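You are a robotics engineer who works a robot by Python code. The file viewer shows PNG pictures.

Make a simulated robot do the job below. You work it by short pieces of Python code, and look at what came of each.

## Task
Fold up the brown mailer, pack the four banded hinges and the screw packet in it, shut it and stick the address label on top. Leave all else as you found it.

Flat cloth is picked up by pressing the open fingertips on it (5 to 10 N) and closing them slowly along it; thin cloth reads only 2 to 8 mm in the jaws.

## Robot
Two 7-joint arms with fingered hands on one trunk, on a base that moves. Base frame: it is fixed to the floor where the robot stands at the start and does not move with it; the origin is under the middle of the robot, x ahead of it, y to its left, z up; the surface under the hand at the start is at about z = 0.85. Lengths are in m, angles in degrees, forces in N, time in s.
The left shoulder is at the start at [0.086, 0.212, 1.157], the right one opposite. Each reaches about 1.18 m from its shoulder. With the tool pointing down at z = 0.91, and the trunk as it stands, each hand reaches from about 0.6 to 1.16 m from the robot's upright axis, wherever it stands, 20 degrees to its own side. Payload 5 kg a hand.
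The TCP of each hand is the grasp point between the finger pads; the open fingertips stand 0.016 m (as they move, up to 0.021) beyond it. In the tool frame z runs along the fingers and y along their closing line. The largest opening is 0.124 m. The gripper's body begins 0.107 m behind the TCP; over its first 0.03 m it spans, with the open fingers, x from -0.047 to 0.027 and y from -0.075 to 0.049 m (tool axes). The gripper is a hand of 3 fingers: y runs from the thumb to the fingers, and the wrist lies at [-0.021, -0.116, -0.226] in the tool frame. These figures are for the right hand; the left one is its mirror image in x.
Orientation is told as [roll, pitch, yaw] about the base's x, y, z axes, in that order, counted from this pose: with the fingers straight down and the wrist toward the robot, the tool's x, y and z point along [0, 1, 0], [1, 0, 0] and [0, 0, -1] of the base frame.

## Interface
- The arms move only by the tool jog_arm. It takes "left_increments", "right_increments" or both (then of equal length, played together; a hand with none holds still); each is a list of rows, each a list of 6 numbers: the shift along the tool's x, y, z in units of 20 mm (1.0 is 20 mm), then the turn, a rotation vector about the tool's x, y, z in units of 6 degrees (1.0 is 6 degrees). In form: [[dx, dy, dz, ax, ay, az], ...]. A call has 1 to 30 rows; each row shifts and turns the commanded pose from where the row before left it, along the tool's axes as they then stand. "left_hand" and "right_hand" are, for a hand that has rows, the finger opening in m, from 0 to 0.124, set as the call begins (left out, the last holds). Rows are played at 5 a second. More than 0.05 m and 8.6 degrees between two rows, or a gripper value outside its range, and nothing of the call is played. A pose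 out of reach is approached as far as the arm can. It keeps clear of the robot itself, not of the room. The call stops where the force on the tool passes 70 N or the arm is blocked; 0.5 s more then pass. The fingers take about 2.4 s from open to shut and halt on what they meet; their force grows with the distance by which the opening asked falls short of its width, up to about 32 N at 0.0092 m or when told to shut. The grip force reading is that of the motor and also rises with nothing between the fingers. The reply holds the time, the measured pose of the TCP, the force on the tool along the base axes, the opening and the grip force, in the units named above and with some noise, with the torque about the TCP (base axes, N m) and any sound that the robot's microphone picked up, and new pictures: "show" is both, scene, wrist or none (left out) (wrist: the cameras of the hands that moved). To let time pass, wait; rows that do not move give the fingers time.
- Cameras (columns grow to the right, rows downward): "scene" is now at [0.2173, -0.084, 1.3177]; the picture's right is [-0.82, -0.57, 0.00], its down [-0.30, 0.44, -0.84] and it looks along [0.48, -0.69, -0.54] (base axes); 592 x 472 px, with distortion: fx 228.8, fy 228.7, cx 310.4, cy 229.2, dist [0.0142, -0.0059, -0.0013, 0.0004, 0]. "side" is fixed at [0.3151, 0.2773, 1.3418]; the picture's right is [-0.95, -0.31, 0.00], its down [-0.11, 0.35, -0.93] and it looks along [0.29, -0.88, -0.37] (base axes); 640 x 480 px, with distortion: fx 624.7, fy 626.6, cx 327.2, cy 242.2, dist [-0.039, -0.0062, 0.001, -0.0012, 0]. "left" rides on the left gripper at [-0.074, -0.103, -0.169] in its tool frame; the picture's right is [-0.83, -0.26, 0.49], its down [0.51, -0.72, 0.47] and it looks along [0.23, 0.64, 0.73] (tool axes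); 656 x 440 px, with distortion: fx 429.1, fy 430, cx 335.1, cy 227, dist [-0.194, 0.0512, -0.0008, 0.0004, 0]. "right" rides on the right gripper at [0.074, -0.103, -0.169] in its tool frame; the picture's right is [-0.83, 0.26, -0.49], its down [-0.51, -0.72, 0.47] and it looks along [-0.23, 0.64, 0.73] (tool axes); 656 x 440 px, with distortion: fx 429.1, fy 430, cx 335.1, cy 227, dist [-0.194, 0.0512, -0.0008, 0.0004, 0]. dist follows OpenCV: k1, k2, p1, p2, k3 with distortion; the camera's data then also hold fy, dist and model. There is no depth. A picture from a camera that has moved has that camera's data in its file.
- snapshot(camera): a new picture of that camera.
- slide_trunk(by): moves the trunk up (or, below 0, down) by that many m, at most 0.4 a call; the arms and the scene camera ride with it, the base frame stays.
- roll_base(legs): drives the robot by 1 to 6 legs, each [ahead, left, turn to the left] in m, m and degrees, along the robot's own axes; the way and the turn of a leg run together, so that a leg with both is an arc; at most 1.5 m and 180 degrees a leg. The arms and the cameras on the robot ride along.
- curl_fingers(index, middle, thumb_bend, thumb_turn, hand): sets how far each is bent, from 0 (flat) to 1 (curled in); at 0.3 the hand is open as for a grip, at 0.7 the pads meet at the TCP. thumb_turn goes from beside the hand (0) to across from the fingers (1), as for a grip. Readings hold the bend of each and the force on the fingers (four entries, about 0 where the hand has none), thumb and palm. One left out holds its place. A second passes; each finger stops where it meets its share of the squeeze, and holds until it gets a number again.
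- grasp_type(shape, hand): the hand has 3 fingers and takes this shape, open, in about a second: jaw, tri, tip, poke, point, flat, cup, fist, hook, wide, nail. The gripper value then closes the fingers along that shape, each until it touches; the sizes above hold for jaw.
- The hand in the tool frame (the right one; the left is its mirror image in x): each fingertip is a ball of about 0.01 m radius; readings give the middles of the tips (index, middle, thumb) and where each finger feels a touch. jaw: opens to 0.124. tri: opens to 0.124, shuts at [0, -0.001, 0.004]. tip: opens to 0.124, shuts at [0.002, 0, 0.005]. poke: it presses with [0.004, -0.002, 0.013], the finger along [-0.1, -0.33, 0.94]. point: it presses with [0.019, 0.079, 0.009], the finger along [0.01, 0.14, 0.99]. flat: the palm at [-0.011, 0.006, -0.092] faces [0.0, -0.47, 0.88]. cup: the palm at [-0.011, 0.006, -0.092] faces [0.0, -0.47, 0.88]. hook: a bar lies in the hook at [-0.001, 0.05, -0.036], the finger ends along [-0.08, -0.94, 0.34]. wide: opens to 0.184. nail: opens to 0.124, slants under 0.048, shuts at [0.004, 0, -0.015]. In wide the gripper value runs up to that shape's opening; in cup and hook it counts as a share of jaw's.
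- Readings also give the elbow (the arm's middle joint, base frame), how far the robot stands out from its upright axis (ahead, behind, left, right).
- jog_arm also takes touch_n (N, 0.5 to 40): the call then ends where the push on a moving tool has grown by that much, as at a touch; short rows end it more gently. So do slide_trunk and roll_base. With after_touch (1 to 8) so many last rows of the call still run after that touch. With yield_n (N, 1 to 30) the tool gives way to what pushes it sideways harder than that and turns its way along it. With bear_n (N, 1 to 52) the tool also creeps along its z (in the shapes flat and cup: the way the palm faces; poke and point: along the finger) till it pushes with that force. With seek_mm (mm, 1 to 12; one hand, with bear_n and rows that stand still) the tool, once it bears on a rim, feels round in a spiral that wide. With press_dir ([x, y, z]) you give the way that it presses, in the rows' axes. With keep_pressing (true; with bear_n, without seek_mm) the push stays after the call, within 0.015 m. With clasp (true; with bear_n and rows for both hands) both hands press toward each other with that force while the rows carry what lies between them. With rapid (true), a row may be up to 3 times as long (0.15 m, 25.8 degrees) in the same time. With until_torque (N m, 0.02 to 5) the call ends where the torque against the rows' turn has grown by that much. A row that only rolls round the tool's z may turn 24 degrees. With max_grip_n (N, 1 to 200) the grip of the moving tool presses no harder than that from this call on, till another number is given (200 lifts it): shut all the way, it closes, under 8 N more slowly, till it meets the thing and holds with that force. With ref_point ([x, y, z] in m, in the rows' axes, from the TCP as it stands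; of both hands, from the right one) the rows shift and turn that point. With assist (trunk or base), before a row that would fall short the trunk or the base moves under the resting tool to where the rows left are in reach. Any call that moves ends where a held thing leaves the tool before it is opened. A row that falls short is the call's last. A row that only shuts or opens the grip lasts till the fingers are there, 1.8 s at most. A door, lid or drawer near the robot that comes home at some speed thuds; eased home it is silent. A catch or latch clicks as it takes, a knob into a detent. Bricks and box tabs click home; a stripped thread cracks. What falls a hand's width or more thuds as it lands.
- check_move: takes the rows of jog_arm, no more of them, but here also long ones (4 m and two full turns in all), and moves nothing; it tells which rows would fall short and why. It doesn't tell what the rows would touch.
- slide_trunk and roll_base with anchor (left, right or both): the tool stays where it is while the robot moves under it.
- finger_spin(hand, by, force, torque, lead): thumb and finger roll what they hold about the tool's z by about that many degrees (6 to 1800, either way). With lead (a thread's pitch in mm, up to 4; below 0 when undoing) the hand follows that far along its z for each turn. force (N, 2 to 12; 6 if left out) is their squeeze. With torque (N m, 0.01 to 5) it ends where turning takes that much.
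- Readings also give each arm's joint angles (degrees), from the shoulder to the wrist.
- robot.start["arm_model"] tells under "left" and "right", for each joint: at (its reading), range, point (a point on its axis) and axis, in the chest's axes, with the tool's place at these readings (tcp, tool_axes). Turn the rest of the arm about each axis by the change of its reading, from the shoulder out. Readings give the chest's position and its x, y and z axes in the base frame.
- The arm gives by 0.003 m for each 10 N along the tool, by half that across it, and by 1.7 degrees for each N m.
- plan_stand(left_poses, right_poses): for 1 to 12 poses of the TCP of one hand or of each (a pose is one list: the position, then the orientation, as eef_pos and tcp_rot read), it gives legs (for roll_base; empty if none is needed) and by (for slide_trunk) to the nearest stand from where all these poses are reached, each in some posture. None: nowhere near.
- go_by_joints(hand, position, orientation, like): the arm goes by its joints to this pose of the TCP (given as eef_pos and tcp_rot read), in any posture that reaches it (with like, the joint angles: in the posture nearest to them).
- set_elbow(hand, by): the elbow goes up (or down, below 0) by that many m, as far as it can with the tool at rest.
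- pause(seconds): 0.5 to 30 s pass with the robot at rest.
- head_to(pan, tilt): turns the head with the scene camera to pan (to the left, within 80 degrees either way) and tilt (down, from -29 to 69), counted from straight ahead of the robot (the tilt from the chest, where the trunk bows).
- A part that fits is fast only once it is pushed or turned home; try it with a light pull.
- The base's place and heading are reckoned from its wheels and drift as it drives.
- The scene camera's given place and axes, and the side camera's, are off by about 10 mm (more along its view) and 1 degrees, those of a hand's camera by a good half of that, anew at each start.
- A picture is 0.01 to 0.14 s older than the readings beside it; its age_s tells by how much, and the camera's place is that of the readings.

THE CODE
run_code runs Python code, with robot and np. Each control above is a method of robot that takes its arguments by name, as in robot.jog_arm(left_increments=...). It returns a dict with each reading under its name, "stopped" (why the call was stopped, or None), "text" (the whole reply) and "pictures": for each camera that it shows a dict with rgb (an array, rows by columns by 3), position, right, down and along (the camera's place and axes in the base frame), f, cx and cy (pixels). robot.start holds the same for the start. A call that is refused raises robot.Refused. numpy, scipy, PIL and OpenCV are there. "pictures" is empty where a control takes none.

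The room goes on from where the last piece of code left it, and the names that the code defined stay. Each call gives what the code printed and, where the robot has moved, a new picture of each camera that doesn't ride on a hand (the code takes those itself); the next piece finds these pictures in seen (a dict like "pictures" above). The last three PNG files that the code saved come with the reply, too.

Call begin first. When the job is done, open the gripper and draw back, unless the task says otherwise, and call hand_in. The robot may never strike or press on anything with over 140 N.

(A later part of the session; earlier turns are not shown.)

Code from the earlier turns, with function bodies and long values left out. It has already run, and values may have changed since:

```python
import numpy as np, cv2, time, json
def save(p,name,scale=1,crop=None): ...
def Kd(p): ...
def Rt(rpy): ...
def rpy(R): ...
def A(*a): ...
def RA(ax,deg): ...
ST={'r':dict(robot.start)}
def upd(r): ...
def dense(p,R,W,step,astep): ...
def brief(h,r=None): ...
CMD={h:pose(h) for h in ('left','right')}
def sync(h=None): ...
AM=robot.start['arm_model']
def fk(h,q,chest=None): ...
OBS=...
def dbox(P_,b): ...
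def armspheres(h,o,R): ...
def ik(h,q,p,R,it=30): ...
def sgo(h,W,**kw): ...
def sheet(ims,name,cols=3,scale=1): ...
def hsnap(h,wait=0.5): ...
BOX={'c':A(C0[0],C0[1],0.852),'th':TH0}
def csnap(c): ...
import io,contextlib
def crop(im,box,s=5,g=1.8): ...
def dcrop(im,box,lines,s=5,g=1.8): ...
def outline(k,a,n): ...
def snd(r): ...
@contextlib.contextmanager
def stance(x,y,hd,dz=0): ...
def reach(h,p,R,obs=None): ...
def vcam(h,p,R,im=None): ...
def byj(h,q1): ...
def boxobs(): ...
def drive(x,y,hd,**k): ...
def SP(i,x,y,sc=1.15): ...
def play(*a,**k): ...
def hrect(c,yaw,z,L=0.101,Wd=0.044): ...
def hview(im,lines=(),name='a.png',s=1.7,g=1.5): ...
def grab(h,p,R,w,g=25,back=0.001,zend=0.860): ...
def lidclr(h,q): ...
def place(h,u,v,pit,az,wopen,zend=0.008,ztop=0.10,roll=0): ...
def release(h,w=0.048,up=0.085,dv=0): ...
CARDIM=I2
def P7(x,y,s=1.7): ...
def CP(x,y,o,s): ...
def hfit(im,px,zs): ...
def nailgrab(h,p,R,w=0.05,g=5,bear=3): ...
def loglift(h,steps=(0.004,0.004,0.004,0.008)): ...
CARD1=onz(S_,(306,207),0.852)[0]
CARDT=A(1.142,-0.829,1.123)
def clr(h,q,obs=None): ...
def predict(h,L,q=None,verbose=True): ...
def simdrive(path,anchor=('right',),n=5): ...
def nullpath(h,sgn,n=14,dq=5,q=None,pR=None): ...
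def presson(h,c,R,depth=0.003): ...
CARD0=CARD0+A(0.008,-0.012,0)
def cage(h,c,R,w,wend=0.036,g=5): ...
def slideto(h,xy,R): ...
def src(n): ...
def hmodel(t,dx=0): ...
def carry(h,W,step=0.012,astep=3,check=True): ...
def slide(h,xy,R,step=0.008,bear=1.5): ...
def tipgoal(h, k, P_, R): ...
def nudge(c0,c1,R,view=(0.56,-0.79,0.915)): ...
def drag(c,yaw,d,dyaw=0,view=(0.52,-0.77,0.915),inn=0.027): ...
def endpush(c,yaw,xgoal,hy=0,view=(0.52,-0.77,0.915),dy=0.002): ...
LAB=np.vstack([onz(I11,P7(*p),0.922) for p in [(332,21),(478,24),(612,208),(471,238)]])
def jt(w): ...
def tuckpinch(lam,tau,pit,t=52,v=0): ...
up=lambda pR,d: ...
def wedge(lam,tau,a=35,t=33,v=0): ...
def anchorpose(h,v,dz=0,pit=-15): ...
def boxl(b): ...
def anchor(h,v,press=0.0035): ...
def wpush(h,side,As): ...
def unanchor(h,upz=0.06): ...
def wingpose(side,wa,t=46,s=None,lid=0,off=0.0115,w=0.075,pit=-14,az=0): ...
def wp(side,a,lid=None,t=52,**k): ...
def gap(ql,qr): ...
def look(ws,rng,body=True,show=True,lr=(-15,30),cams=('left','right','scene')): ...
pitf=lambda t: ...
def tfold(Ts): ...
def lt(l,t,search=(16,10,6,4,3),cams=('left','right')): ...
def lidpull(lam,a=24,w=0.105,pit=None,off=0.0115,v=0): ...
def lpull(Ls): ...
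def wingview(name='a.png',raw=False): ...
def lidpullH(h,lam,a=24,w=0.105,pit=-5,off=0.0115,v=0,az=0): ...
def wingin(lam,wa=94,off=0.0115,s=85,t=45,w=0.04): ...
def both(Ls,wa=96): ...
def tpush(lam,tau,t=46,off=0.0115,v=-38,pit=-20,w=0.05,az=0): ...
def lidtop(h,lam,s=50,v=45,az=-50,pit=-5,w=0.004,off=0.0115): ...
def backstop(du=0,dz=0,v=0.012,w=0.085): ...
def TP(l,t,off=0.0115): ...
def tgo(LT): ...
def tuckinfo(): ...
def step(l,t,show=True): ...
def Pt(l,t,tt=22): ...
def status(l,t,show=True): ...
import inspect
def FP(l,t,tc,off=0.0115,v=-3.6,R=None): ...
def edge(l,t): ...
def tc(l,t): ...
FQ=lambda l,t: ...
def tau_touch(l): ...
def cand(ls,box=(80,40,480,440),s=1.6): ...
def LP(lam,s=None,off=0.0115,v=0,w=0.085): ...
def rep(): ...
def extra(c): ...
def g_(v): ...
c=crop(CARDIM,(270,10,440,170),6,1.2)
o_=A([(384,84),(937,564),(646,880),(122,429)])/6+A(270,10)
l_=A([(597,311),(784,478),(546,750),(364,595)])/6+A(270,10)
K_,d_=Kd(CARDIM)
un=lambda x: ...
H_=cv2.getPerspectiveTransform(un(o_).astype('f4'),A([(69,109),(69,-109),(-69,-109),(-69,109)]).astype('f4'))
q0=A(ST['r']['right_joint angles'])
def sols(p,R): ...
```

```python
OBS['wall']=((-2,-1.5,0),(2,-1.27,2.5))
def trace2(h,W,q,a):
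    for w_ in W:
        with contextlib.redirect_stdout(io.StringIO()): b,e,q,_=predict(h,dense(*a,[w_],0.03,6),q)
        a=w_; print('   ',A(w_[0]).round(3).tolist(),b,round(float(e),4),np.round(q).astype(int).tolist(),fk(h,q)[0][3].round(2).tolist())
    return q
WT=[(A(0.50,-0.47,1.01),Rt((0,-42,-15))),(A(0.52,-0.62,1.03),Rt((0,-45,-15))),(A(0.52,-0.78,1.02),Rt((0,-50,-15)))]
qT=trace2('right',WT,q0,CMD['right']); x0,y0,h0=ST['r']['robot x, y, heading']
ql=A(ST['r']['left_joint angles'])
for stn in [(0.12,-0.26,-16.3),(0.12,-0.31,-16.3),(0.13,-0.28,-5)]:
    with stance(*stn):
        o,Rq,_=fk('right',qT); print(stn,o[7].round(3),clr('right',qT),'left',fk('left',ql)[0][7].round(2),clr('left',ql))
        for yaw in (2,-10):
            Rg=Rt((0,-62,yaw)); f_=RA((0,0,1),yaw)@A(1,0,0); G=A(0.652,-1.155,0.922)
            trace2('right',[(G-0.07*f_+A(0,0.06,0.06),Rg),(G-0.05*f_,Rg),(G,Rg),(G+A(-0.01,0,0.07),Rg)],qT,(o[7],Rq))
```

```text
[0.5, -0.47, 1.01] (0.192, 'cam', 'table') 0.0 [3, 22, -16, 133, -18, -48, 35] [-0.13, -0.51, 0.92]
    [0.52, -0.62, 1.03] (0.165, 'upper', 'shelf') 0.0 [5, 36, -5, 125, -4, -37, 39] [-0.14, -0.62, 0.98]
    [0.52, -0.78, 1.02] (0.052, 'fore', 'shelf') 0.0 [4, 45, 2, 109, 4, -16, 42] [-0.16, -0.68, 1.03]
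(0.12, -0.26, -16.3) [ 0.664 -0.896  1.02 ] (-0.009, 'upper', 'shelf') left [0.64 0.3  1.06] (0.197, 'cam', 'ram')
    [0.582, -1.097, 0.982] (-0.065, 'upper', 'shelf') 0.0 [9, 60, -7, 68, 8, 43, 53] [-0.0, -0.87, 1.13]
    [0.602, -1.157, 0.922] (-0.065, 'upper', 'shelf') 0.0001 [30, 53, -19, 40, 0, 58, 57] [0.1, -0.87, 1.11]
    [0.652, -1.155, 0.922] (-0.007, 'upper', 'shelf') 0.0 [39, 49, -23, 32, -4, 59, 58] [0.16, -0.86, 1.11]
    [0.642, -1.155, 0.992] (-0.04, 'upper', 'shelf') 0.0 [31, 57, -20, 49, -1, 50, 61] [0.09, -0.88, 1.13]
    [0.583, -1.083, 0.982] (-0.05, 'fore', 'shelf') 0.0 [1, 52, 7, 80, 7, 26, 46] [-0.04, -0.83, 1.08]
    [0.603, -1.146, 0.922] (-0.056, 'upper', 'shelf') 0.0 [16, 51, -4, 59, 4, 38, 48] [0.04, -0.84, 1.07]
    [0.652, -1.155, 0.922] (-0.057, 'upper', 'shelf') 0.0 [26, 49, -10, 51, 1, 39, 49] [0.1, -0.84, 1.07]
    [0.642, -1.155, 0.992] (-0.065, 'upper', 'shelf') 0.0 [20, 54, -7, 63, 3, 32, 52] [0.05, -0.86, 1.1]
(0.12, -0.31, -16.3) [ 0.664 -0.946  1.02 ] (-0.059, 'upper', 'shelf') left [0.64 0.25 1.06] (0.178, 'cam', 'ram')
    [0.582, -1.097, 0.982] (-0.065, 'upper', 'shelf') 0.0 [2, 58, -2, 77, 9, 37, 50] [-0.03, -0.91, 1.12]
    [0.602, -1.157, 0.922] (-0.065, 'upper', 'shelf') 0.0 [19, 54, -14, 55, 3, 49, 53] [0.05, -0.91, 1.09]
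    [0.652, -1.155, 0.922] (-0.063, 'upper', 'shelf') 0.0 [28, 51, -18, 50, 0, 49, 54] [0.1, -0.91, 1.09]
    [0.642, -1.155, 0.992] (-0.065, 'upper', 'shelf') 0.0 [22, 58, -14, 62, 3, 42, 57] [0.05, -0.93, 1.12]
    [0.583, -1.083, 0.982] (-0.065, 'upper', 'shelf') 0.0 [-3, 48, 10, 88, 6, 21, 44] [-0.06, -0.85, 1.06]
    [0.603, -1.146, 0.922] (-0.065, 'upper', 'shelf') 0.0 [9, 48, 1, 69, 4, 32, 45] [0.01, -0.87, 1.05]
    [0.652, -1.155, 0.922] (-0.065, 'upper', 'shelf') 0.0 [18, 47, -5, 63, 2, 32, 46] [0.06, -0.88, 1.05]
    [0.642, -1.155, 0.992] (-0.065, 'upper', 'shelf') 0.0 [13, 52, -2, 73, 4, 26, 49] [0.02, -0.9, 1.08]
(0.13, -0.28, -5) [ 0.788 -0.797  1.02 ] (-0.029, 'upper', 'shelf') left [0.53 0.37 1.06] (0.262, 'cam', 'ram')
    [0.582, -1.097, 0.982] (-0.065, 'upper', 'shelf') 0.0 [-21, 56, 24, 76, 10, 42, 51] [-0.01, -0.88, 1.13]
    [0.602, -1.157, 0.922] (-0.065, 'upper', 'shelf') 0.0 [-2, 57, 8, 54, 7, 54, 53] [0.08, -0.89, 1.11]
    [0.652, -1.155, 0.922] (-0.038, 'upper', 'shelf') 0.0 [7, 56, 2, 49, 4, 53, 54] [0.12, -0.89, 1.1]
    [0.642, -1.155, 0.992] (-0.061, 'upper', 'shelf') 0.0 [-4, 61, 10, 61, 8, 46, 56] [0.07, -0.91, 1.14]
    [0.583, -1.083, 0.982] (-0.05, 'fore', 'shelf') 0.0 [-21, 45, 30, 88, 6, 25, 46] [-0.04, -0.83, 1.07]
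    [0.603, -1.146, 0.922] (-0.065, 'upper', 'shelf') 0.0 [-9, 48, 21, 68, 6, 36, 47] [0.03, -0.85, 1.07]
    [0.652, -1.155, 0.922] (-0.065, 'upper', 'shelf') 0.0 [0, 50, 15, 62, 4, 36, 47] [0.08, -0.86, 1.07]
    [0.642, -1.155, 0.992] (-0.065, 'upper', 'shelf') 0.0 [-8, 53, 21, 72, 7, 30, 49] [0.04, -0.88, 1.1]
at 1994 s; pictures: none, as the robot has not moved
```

```python
def RG(tilt,psi,yaw=2): return RA((0,0,1),yaw)@RA((0,1,0),tilt)@RA((0,0,1),psi)@Rt((0,-90,0))
print(rpy(RG(28,0)).round(1),rpy(RG(28,-25)).round(1))
G=A(0.652,-1.155,0.922)
def clrs(q):
    o,R,_=fk('right',q); S=armspheres('right',o,R)
    f=lambda k: round(min(dbox(c,OBS[k])-(0.05 if n=='wrist' else r) for c,r,n in S),3)
    return float(f('shelf')),float(f('table')),float(f('wall'))
for stn in [(0.12,-0.22,-16.3),(0.12,-0.28,-16.3)]:
  with stance(*stn):
    for psi in (0,-15,-30):
        Rg=RG(28,psi); q,e=ik('right',A(40,16,56,56,84,-74,-97),G,Rg,80); print(stn,psi,round(e,4))
        if e>1e-3: continue
        with contextlib.redirect_stdout(io.StringIO()): Qs=nullpath('right',-1,4,8,q,(G,Rg))[::-1]+[q]+nullpath('right',1,3,8,q,(G,Rg))
        for q_ in Qs: print('    ',np.round(q_).astype(int).tolist(),fk('right',q_)[0][3].round(2).tolist(),clrs(q_))
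```

```text
[  0. -62.   2.] [-25. -62.   2.]
(0.12, -0.22, -16.3) 0 0.0113
(0.12, -0.22, -16.3) -15 0.0
     [34, 35, 23, 40, 131, -51, -119] [0.18, -0.76, 1.04] (0.077, 0.027, 0.094)
     [36, 32, 32, 40, 119, -54, -116] [0.2, -0.75, 1.03] (0.099, 0.027, 0.094)
     [39, 29, 41, 40, 107, -58, -114] [0.22, -0.74, 1.03] (0.123, 0.027, 0.094)
     [42, 27, 51, 40, 96, -62, -113] [0.24, -0.73, 1.03] (0.148, 0.027, 0.094)
     [46, 24, 60, 40, 85, -66, -113] [0.27, -0.72, 1.04] (0.171, 0.027, 0.094)
     [49, 23, 70, 40, 74, -71, -114] [0.29, -0.72, 1.05] (0.193, 0.027, 0.094)
     [54, 22, 80, 40, 63, -75, -116] [0.31, -0.72, 1.07] (0.208, 0.027, 0.094)
     [58, 21, 90, 40, 52, -78, -118] [0.33, -0.72, 1.08] (0.217, 0.027, 0.094)
(0.12, -0.22, -16.3) -30 0.0
     [29, 28, 30, 53, 130, -37, -129] [0.17, -0.7, 0.99] (0.112, 0.01, 0.151)
     [32, 24, 37, 53, 118, -41, -125] [0.2, -0.69, 0.99] (0.14, 0.01, 0.151)
     [35, 21, 46, 53, 106, -46, -122] [0.23, -0.67, 0.99] (0.17, 0.01, 0.151)
     [39, 18, 55, 53, 95, -51, -121] [0.26, -0.66, 0.99] (0.2, 0.01, 0.151)
     [43, 15, 64, 53, 85, -56, -121] [0.29, -0.65, 1.0] (0.22, 0.01, 0.151)
     [48, 13, 74, 53, 75, -62, -122] [0.32, -0.65, 1.02] (0.233, 0.01, 0.151)
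     [54, 12, 83, 53, 65, -67, -124] [0.35, -0.65, 1.04] (0.245, 0.01, 0.151)
     [59, 12, 93, 53, 55, -72, -127] [0.37, -0.66, 1.07] (0.255, 0.01, 0.151)
(0.12, -0.28, -16.3) 0 0.0
     [33, 37, 18, 41, 131, -61, -108] [0.17, -0.82, 1.04] (0.038, 0.038, 0.035)
     [35, 34, 28, 41, 119, -64, -105] [0.19, -0.81, 1.03] (0.059, 0.038, 0.035)
     [38, 30, 37, 41, 108, -68, -104] [0.21, -0.8, 1.03] (0.084, 0.038, 0.035)
     [41, 27, 47, 41, 96, -72, -103] [0.23, -0.79, 1.03] (0.109, 0.038, 0.035)
     [44, 25, 57, 41, 85, -76, -103] [0.26, -0.78, 1.04] (0.132, 0.038, 0.035)
     [48, 23, 66, 41, 74, -80, -103] [0.28, -0.78, 1.05] (0.151, 0.038, 0.035)
     [52, 22, 76, 41, 63, -84, -105] [0.3, -0.77, 1.06] (0.167, 0.038, 0.035)
     [56, 21, 86, 41, 52, -88, -107] [0.32, -0.78, 1.08] (0.177, 0.038, 0.035)
(0.12, -0.28, -16.3) -15 0.0001
     [25, 30, 26, 57, 127, -44, -113] [0.14, -0.77, 0.99] (0.041, 0.027, 0.094)
     [28, 26, 34, 57, 115, -49, -109] [0.17, -0.75, 0.98] (0.073, 0.027, 0.094)
     [31, 22, 42, 57, 104, -54, -107] [0.2, -0.73, 0.98] (0.108, 0.027, 0.094)
     [35, 18, 51, 57, 94, -60, -106] [0.23, -0.72, 0.98] (0.144, 0.027, 0.094)
     [40, 15, 60, 57, 84, -65, -106] [0.27, -0.71, 0.99] (0.18, 0.027, 0.094)
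     [45, 13, 69, 57, 74, -71, -107] [0.3, -0.7, 1.01] (0.204, 0.027, 0.094)
     [50, 11, 79, 57, 64, -77, -110] [0.34, -0.7, 1.03] (0.22, 0.027, 0.094)
     [56, 11, 88, 57, 54, -82, -113] [0.37, -0.7, 1.05] (0.23, 0.027, 0.094)
(0.12, -0.28, -16.3) -30 0.0
     [23, 23, 30, 66, 125, -32, -124] [0.15, -0.72, 0.95] (0.089, 0.01, 0.151)
     [26, 18, 37, 66, 114, -37, -120] [0.18, -0.7, 0.95] (0.122, 0.01, 0.151)
     [29, 14, 45, 66, 103, -42, -117] [0.21, -0.68, 0.95] (0.159, 0.01, 0.151)
     [34, 10, 54, 66, 93, -49, -116] [0.25, -0.66, 0.96] (0.195, 0.01, 0.151)
     [39, 7, 63, 66, 83, -55, -116] [0.29, -0.65, 0.97] (0.221, 0.01, 0.151)
     [45, 5, 72, 66, 74, -62, -117] [0.33, -0.64, 0.99] (0.236, 0.01, 0.151)
     [51, 4, 82, 66, 66, -68, -120] [0.37, -0.64, 1.02] (0.25, 0.01, 0.151)
     [57, 3, 92, 66, 57, -74, -123] [0.4, -0.65, 1.05] (0.262, 0.01, 0.151)
at 1994 s; pictures: none, as the robot has not moved
```

```python
Rg=RG(29,-15)
WT=[(A(0.50,-0.47,1.02),Rt((0,-42,-15))),(A(0.53,-0.58,1.06),Rt((0,-45,-15)))]
qT=trace2('right',WT,q0,CMD['right'])
def jpath(qa,qb,n=10):
    for t in np.linspace(0,1,n+1):
        q=qa+(qb-qa)*t; o,R,_=fk('right',q); print('    ',o[7].round(2).tolist(),rpy(R).round().tolist(),'elb',o[3].round(2).tolist(),clr('right',q),clrs(q))
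with stance(0.12,-0.27,-16.3):
    qG,e=ik('right',A(38,17,55,55,90,-62,-107),G,Rg,80); print(qG.round(),e,clrs(qG),fk('right',qG)[0][3].round(2))
    Wb=[(G+A(-0.05,0.01,0),Rg),(G+A(-0.05,0.06,0.08),Rg),(A(0.66,-1.0,1.04),Rg)]
    qB=trace2('right',Wb,qG,(G,Rg))
with stance(0.12,-0.19,-16.3):
    jpath(qT,qB)
with stance(0.12,-0.27,-16.3): print(clr('left',ql),fk('left',ql)[0][[3,5,7]].round(2))
```

```text
[0.5, -0.47, 1.02] (0.194, 'cam', 'table') 0.0 [4, 23, -16, 134, -17, -49, 35] [-0.13, -0.52, 0.92]
    [0.53, -0.58, 1.06] (0.181, 'upper', 'shelf') 0.0 [8, 33, -8, 128, -5, -44, 36] [-0.11, -0.6, 0.96]
[  38.   18.   54.   56.   89.  -62. -106.] 0.0001804137380437954 (0.159, 0.03, 0.094) [ 0.25 -0.71  0.99]
    [0.602, -1.145, 0.922] (0.03, 'cam', 'table') 0.0 [33, 17, 56, 63, 90, -64, -102] [0.22, -0.69, 0.97]
    [0.602, -1.095, 1.002] (0.057, 'cam', 'table') 0.0 [29, 12, 53, 82, 84, -61, -87] [0.21, -0.65, 0.94]
    [0.66, -1.0, 1.04] (0.094, 'fore', 'table') 0.0 [28, 4, 47, 95, 75, -56, -79] [0.23, -0.58, 0.93]
     [0.67, -0.63, 1.06] [-0.0, -45.0, -15.0] elb [0.03, -0.65, 0.96] (0.135, 'upper', 'shelf') (0.135, 0.182, 0.555)
     [0.68, -0.67, 1.06] [-3.0, -43.0, -14.0] elb [0.05, -0.64, 0.96] (0.148, 'upper', 'shelf') (0.148, 0.176, 0.551)
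     [0.69, -0.72, 1.06] [-6.0, -41.0, -13.0] elb [0.07, -0.62, 0.95] (0.161, 'upper', 'shelf') (0.161, 0.172, 0.53)
     [0.69, -0.76, 1.06] [-7.0, -40.0, -12.0] elb [0.09, -0.61, 0.94] (0.169, 'fore', 'table') (0.176, 0.169, 0.508)
     [0.69, -0.79, 1.06] [-8.0, -39.0, -10.0] elb [0.11, -0.6, 0.93] (0.165, 'fore', 'table') (0.193, 0.165, 0.481)
     [0.69, -0.82, 1.06] [-8.0, -40.0, -9.0] elb [0.13, -0.58, 0.93] (0.159, 'fore', 'table') (0.211, 0.159, 0.445)
     [0.69, -0.85, 1.06] [-8.0, -42.0, -6.0] elb [0.15, -0.57, 0.93] (0.151, 'fore', 'table') (0.218, 0.151, 0.412)
     [0.68, -0.87, 1.05] [-8.0, -45.0, -4.0] elb [0.17, -0.55, 0.93] (0.141, 'fore', 'table') (0.217, 0.141, 0.382)
     [0.67, -0.89, 1.05] [-10.0, -49.0, -2.0] elb [0.19, -0.54, 0.93] (0.128, 'fore', 'table') (0.213, 0.128, 0.358)
     [0.67, -0.9, 1.05] [-12.0, -55.0, -0.0] elb [0.21, -0.52, 0.93] (0.112, 'fore', 'table') (0.21, 0.112, 0.34)
     [0.66, -0.92, 1.04] [-15.0, -61.0, 2.0] elb [0.23, -0.5, 0.93] (0.094, 'fore', 'table') (0.21, 0.094, 0.329)
(0.193, 'cam', 'ram') [[0.15 0.32 1.09]
 [0.54 0.24 1.29]
 [0.64 0.29 1.06]]
at 1994 s; pictures: none, as the robot has not moved
```

```python
for w_ in WT: r=sgo('right',[w_],quiet=True); brief('right')
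IB=csnap('side'); BOX0=dict(BOX)
r=drive(0.12,-0.19,-16.3); brief('left'); print(r['stands out'])
r=upd(robot.head_to(pan=-55,tilt=50)); S1=csnap('scene')
save(crop(S1,(0,0,592,472),2.2,1.6),'a.png')
```

```text
pred right clear (0.204, 'cam', 'table') ikerr 0.0000 q [  4.  23. -16. 134. -17. -49.  35.] elb [-0.13 -0.52  0.92]
right pos [0.5018, -0.4709, 1.0194] rot [0.1, -41.6, -15.6] F [-0.3, -0.2, 0.0] w 0.0504 ff [0.1, 0.0, 0.1, 0.1, 0.1, 0.1] elb [-0.1235, -0.5162, 0.9261] q [3.9, 22.7, -16.5, 133.3, -17.3, -50.3, 35.3] 
  pred right clear (0.178, 'upper', 'shelf') ikerr 0.0000 q [  8.  33.  -9. 128.  -5. -44.  37.] elb [-0.11 -0.61  0.97]
right pos [0.5295, -0.5812, 1.0593] rot [0.3, -44.9, -15.5] F [0.6, 0.6, -0.4] w 0.0504 ff [0.1, 0.1, 0.1, 0.0, 0.1, 0.0] elb [-0.1136, -0.6055, 0.9663] q [8.4, 33.0, -8.4, 128.3, -5.1, -44.0, 37.3] 
base [0.1268, -0.1932, -16.4] None ['stops so far: 3']
right pos [0.6748, -0.6302, 1.0592] rot [0.2, -45.0, -15.7] F [-0.2, 0.2, -0.7] w 0.0504 ff [0.1, 0.0, 0.0, 0.0, 0.1, 0.0] elb [0.0324, -0.6536, 0.9663] q [8.3, 32.9, -8.4, 128.3, -5.2, -43.9, 37.3] 
left pos [0.6458, 0.3689, 1.0638] rot [0.4, 0.2, 34.9] F [-0.7, 0.6, -0.1] w 0.084 ff [0.0, 0.0, 0.0, 0.0, 0.1, 0.0] elb [0.153, 0.3962, 1.089] q [-23.7, 44.8, 53.1, 127.9, 36.4, -93.1, 42.4] 
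[0.696, 0.26, 0.774, 0.557]
at 2000 s; pictures: scene, side, a.png
```

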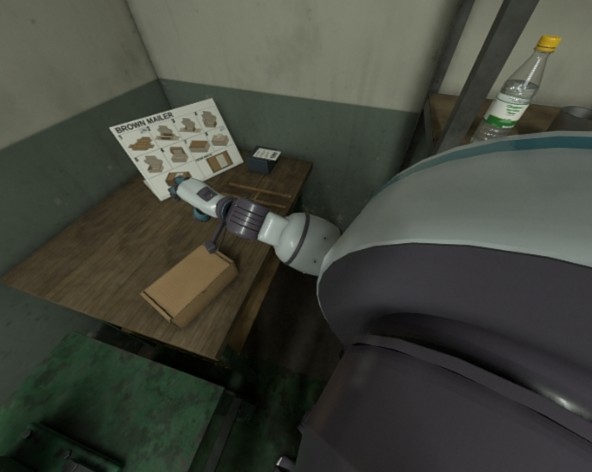

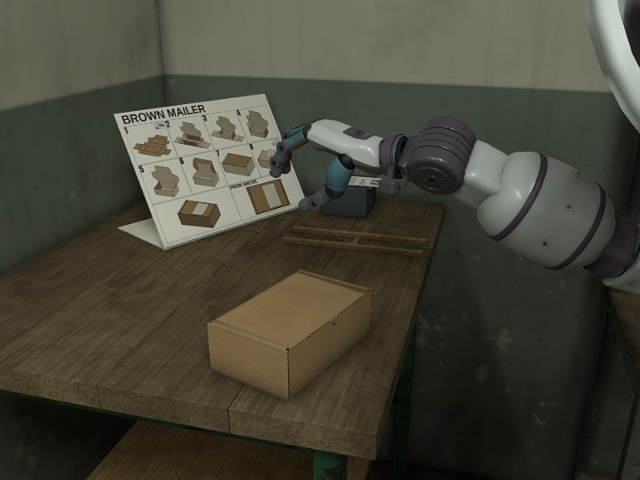

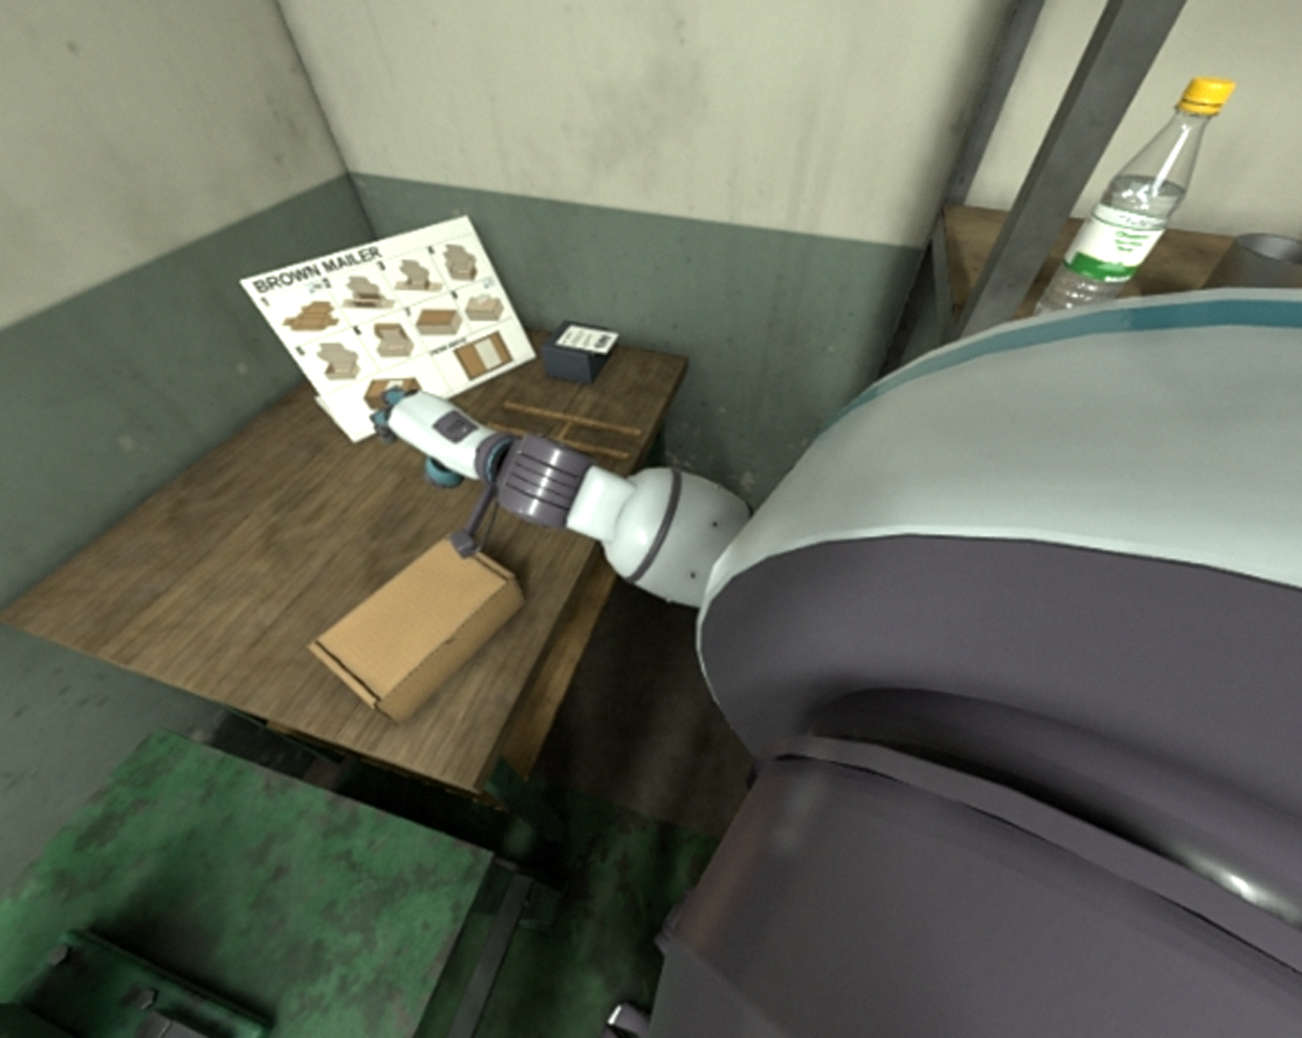

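```python
print(CARD0,CARD1,CARDT)
with stance(0.125,-0.27,-16.4):
    qB=trace2('right',[(G+A(-0.05,0.01,0),Rg),(A(0.62,-1.12,1.04),Rg)],qG,(G,Rg))
qa=A(ST['r']['right_joint angles']); jpath(qa,qB,6)
ok=byj('right',qB); print(snd(ST['r']),ST['r']['stands out'])
```

```text
[ 1.016 -0.778  0.85 ] [ 0.8285 -1.1317  0.852 ] [ 1.142 -0.829  1.123]
    [0.602, -1.145, 0.922] (0.03, 'cam', 'table') 0.0 [33, 17, 56, 62, 90, -64, -102] [0.22, -0.69, 0.97]
    [0.62, -1.12, 1.04] (0.059, 'cam', 'table') 0.0 [33, 16, 51, 79, 82, -60, -84] [0.22, -0.68, 0.96]
     [0.67, -0.63, 1.06] [0.0, -45.0, -16.0] elb [0.03, -0.65, 0.97] (0.134, 'upper', 'shelf') (0.134, 0.181, 0.554)
     [0.69, -0.74, 1.05] [-7.0, -39.0, -14.0] elb [0.07, -0.65, 0.96] (0.14, 'upper', 'shelf') (0.14, 0.173, 0.514)
     [0.68, -0.83, 1.04] [-10.0, -35.0, -13.0] elb [0.1, -0.64, 0.96] (0.149, 'upper', 'shelf') (0.149, 0.172, 0.456)
     [0.67, -0.9, 1.04] [-9.0, -34.0, -10.0] elb [0.13, -0.63, 0.95] (0.162, 'upper', 'shelf') (0.162, 0.17, 0.371)
     [0.66, -0.96, 1.04] [-8.0, -39.0, -6.0] elb [0.16, -0.62, 0.96] (0.162, 'fore', 'table') (0.168, 0.162, 0.297)
     [0.64, -1.0, 1.04] [-10.0, -48.0, -2.0] elb [0.19, -0.61, 0.96] (0.145, 'fore', 'table') (0.173, 0.145, 0.24)
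     [0.62, -1.04, 1.04] [-15.0, -61.0, 2.0] elb [0.23, -0.6, 0.96] (0.12, 'fore', 'table') (0.168, 0.12, 0.206)
right pos [0.6208, -1.0427, 1.0395] rot [-15.6, -60.9, 2.4] F [-0.9, 0.2, 1.4] w 0.0503 ff [0.0, 0.0, 0.1, 0.0, 0.0, 0.1] elb [0.3852, -0.5723, 1.0453] q [54.7, 5.2, 79.1, 79.5, 54.8, -84.6, -94.5] 
['stops so far: 3'] [0.751, 0.26, 0.774, 0.764]
at 2004 s; pictures: scene, side
```

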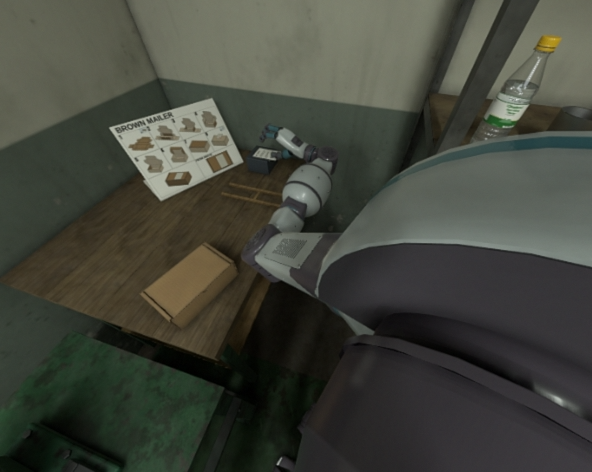

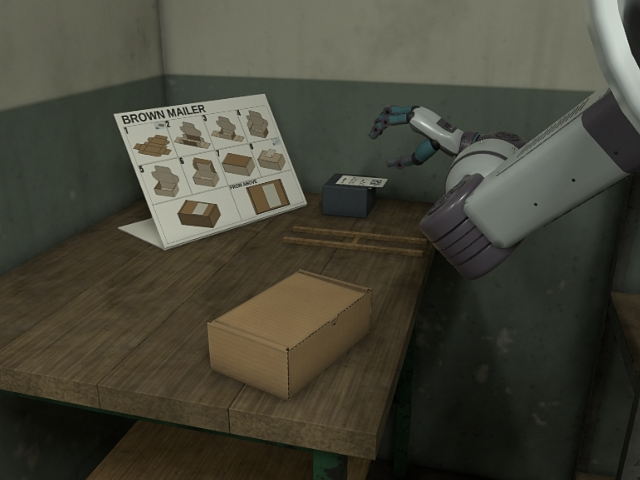

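```python
r=drive(0.12,-0.27,-16.4); brief('left'); print(r['stands out'])
qa=A(ST['r']['right_joint angles'])
trace2('right',[(A(0.57,-1.14,0.98),Rg),(A(0.57,-1.145,0.935),Rg),(G+A(-0.05,0.0,0),Rg),(G,Rg),(G+A(-0.01,0,0.07),Rg)],qa,CMD['right'])
I14=hsnap('right'); hview(I14,[(np.r_[LAB,LAB[:1]],(0,255,255))])
```

```text
base [0.118, -0.272, -16.4] None ['stops so far: 3']
right pos [0.6168, -1.1209, 1.0403] rot [-14.6, -61.0, 1.8] F [0.2, -0.2, -0.2] w 0.0503 ff [0.0, 0.0, 0.0, 0.0, 0.1, 0.1] elb [0.379, -0.655, 1.0474] q [54.7, 5.2, 79.2, 79.6, 54.8, -84.5, -94.1] 
left pos [0.6388, 0.2913, 1.0627] rot [0.4, 0.1, 35.2] F [-0.7, -1.1, 0.1] w 0.084 ff [0.0, 0.1, 0.0, 0.1, 0.1, 0.0] elb [0.1459, 0.3141, 1.0921] q [-23.7, 44.8, 53.1, 127.9, 36.4, -93.1, 42.4] 
[0.751, 0.26, 0.774, 0.763]
    [0.57, -1.14, 0.98] (0.101, 'fore', 'table') 0.0 [51, 9, 83, 73, 59, -86, -99] [0.34, -0.67, 1.02]
    [0.57, -1.145, 0.935] (0.07, 'cam', 'table') 0.0 [49, 11, 84, 67, 60, -85, -104] [0.33, -0.68, 1.02]
    [0.602, -1.155, 0.922] (0.039, 'cam', 'table') 0.0 [51, 12, 84, 60, 60, -82, -108] [0.33, -0.69, 1.03]
    [0.652, -1.155, 0.922] (0.03, 'cam', 'table') 0.0 [53, 13, 82, 54, 59, -78, -111] [0.34, -0.7, 1.04]
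    [0.642, -1.155, 0.992] (0.053, 'cam', 'table') 0.0 [55, 10, 80, 65, 56, -80, -102] [0.36, -0.69, 1.05]
at 2006 s; pictures: scene, side, a.png
```

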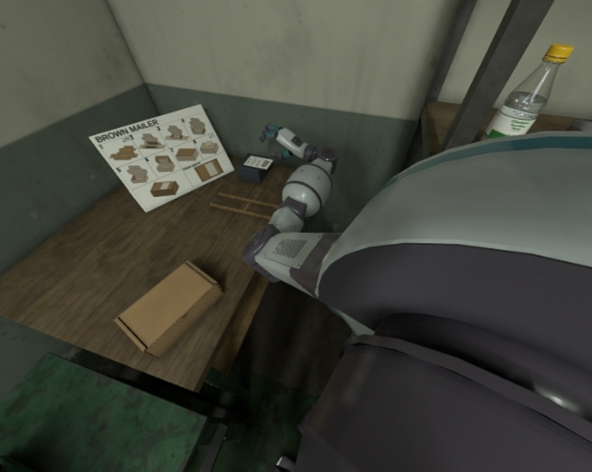

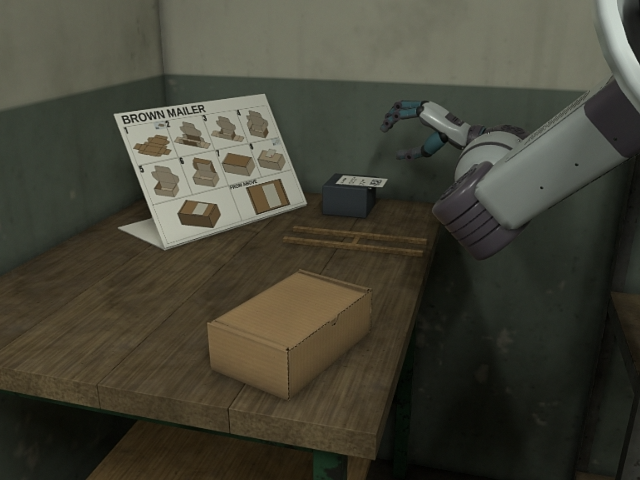

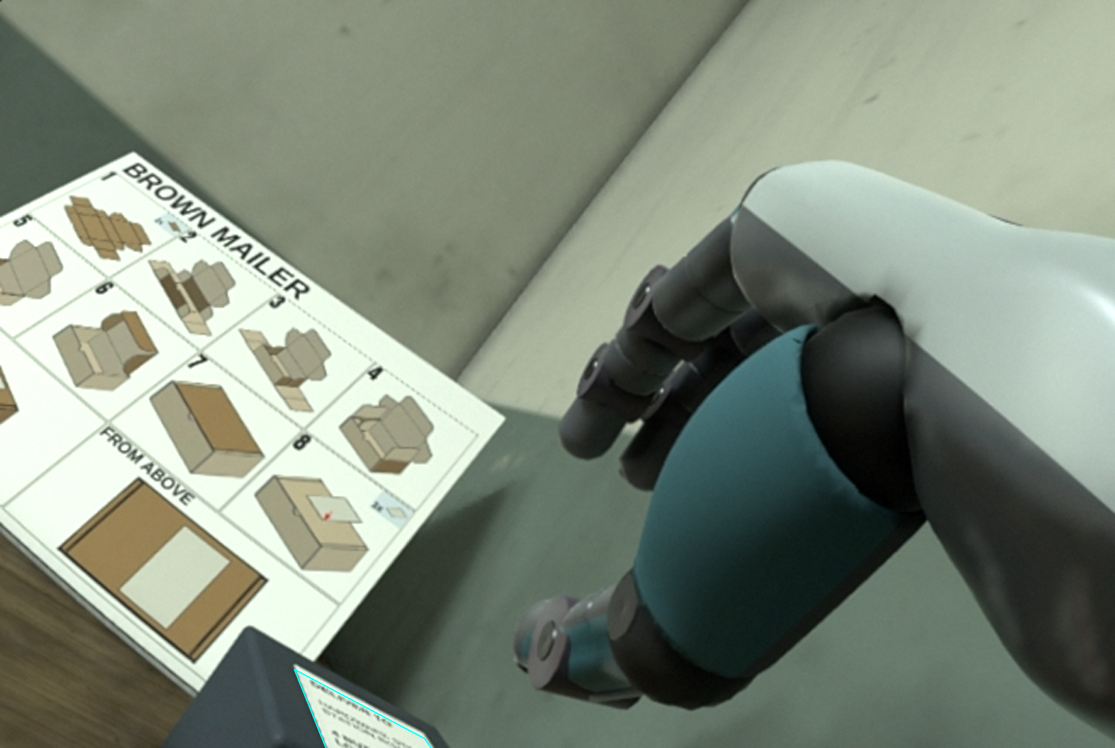

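```python
def camgap(q):
    o,R,_=fk('right',A(q)); S=armspheres('right',o,R); c=S[-1][0]
    return min((round(float(np.linalg.norm(c-s)-r),3),n) for s,r,n in S if n in('fore',))
print(camgap(qa),camgap([49,11,84,67,60,-85,-104]),camgap([38,18,54,56,89,-62,-106]),camgap([30,20,50,90,60,-110,-87]))
r=upd(robot.set_elbow(hand='right',by=-0.04)); brief('right'); print(camgap(r['right_joint angles']))
qa=A(ST['r']['right_joint angles'])
trace2('right',[(A(0.57,-1.14,0.98),Rg),(A(0.57,-1.145,0.935),Rg),(G+A(-0.05,0.0,0),Rg),(G,Rg),(G+A(-0.01,0,0.07),Rg)],qa,CMD['right'])
```

```text
(0.008, 'fore') (0.016, 'fore') (0.043, 'fore') (-0.037, 'fore')
right pos [0.617, -1.1212, 1.0401] rot [-14.6, -60.9, 1.6] F [-0.8, 0.1, 0.1] w 0.0503 ff [0.0, 0.0, 0.0, 0.1, 0.1, 0.0] elb [0.3248, -0.6561, 1.0023] q [46.2, 7.7, 68.6, 79.7, 64.8, -76.2, -89.0] 
(0.018, 'fore')
    [0.57, -1.14, 0.98] (0.104, 'fore', 'table') 0.0 [43, 11, 73, 74, 70, -79, -95] [0.29, -0.67, 0.99]
    [0.57, -1.145, 0.935] (0.07, 'cam', 'table') 0.0 [42, 12, 74, 67, 71, -78, -101] [0.28, -0.68, 0.99]
    [0.602, -1.155, 0.922] (0.039, 'cam', 'table') 0.0 [44, 13, 73, 60, 71, -76, -105] [0.29, -0.69, 1.0]
    [0.652, -1.155, 0.922] (0.03, 'cam', 'table') 0.0 [47, 14, 72, 55, 70, -72, -108] [0.31, -0.7, 1.02]
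    [0.642, -1.155, 0.992] (0.053, 'cam', 'table') 0.0 [48, 12, 70, 66, 67, -74, -98] [0.32, -0.69, 1.02]
at 2007 s; pictures: scene, side
```

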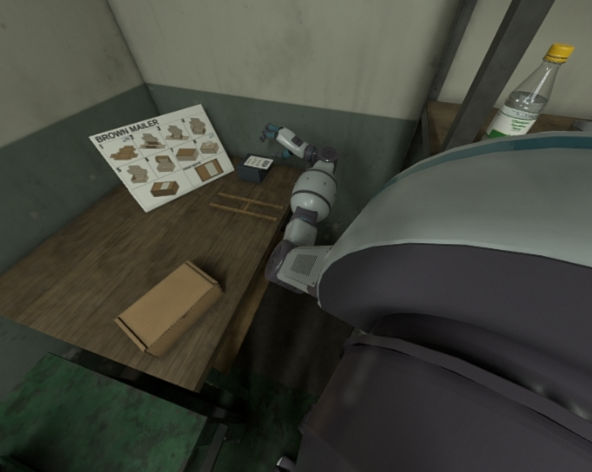

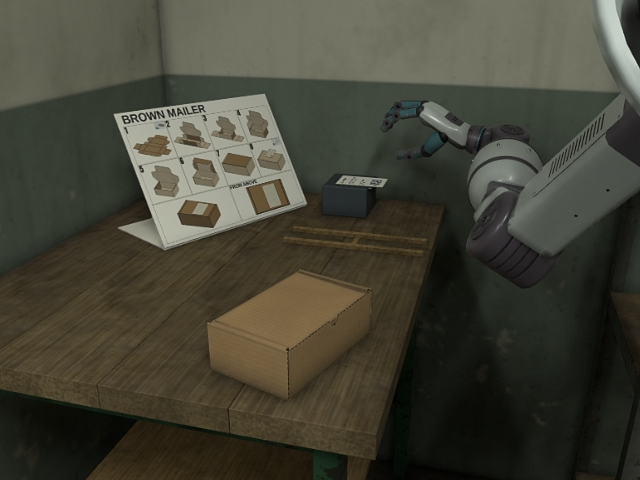

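```python
sync('right')
r=sgo('right',[(A(0.595,-1.135,1.01),Rg)],step=0.015,quiet=True); brief('right')
r=sgo('right',[(A(0.575,-1.14,0.985),Rg)],step=0.015,quiet=True); brief('right'); I15=hsnap('right')
r=sgo('right',[(A(0.59,-1.15,0.93),Rg)],step=0.012,quiet=True); brief('right'); I16=hsnap('right')
Lq=[(np.r_[LAB,LAB[:1]],(0,255,255))]
sheet([dcrop(I15,(0,0,656,440),Lq,1.5,1.8),dcrop(I16,(0,0,656,440),Lq,1.5,1.8)],'a.png',2)
```

```text
pred right clear (0.105, 'fore', 'table') ikerr 0.0000 q [ 45.  10.  71.  76.  67. -77. -92.] elb [ 0.31 -0.66  1.  ]
right pos [0.5938, -1.136, 1.0111] rot [-14.6, -61.0, 1.6] F [0.0, -0.4, 0.3] w 0.0503 ff [0.0, 0.0, 0.0, 0.0, 0.1, 0.1] elb [0.305, -0.6643, 0.997] q [44.4, 9.7, 70.4, 75.9, 67.7, -77.0, -92.2] 
  pred right clear (0.104, 'fore', 'table') ikerr 0.0000 q [ 43.  10.  72.  74.  69. -78. -95.] elb [ 0.29 -0.67  0.99]
right pos [0.5745, -1.141, 0.9864] rot [-14.6, -61.0, 1.7] F [0.0, 0.1, -0.6] w 0.0503 ff [0.0, 0.0, 0.0, 0.0, 0.1, 0.0] elb [0.2937, -0.6705, 0.9895] q [42.7, 10.8, 71.7, 73.6, 69.6, -77.7, -94.5] 
  pred right clear (0.053, 'cam', 'table') ikerr 0.0000 q [  43.   13.   73.   64.   72.  -76. -103.] elb [ 0.29 -0.68  0.99]
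right pos [0.5892, -1.1503, 0.9301] rot [-14.5, -61.0, 1.7] F [-0.4, -0.3, 0.2] w 0.0503 ff [0.0, 0.0, 0.0, 0.0, 0.1, 0.1] elb [0.2836, -0.6869, 0.9925] q [42.6, 12.8, 72.2, 63.5, 72.1, -75.8, -102.7]
at 2012 s; pictures: scene, side, a.png
```

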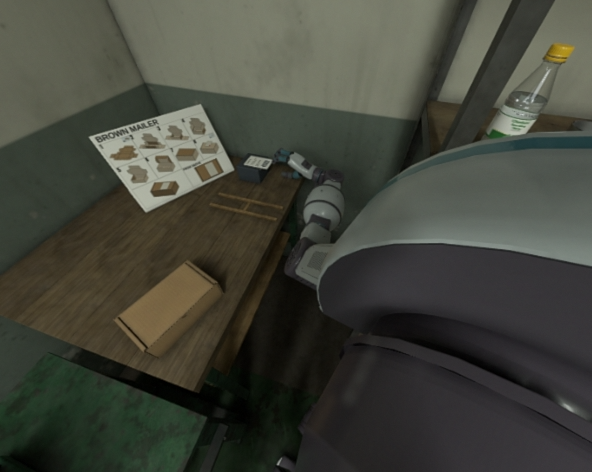

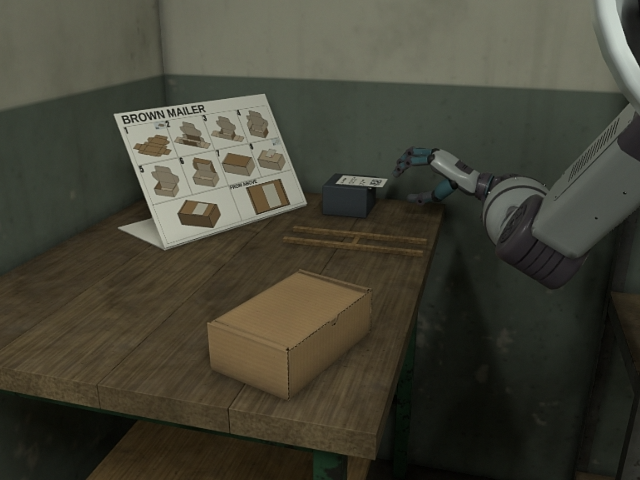

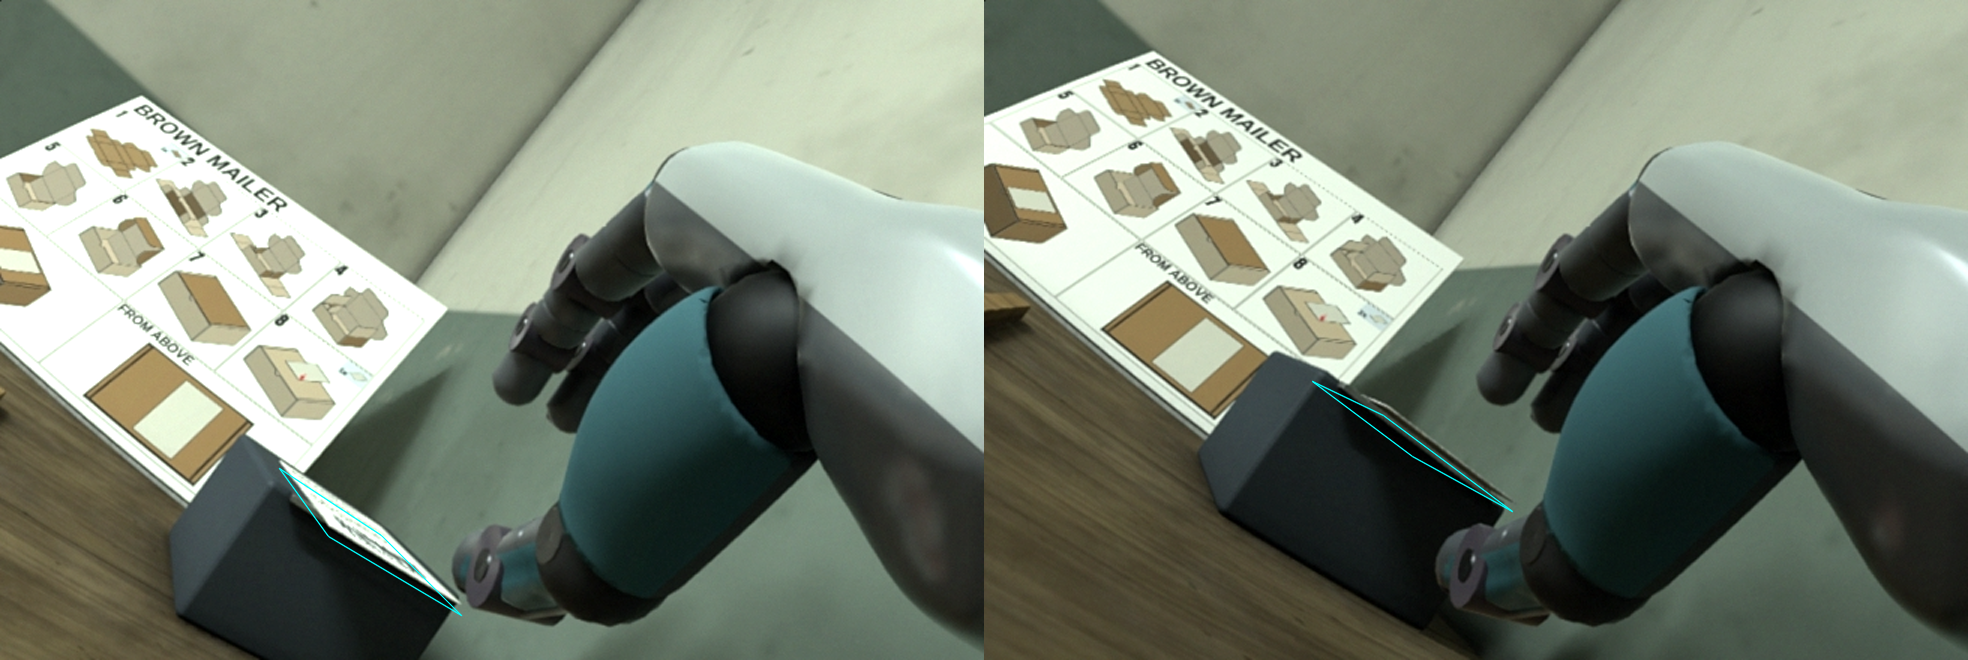

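```python
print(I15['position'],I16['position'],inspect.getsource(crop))
sheet([crop(I15,(170,285,330,425),6,1.6),crop(I16,(200,230,360,370),6,2.6),crop(I14,(150,360,310,440),6,1.4)],'a.png',2)
```

```text
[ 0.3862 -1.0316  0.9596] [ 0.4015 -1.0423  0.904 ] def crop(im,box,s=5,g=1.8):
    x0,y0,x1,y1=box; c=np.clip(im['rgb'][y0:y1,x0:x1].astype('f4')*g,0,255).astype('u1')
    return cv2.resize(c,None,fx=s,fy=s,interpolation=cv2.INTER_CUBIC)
at 2012 s; pictures: a.png
```

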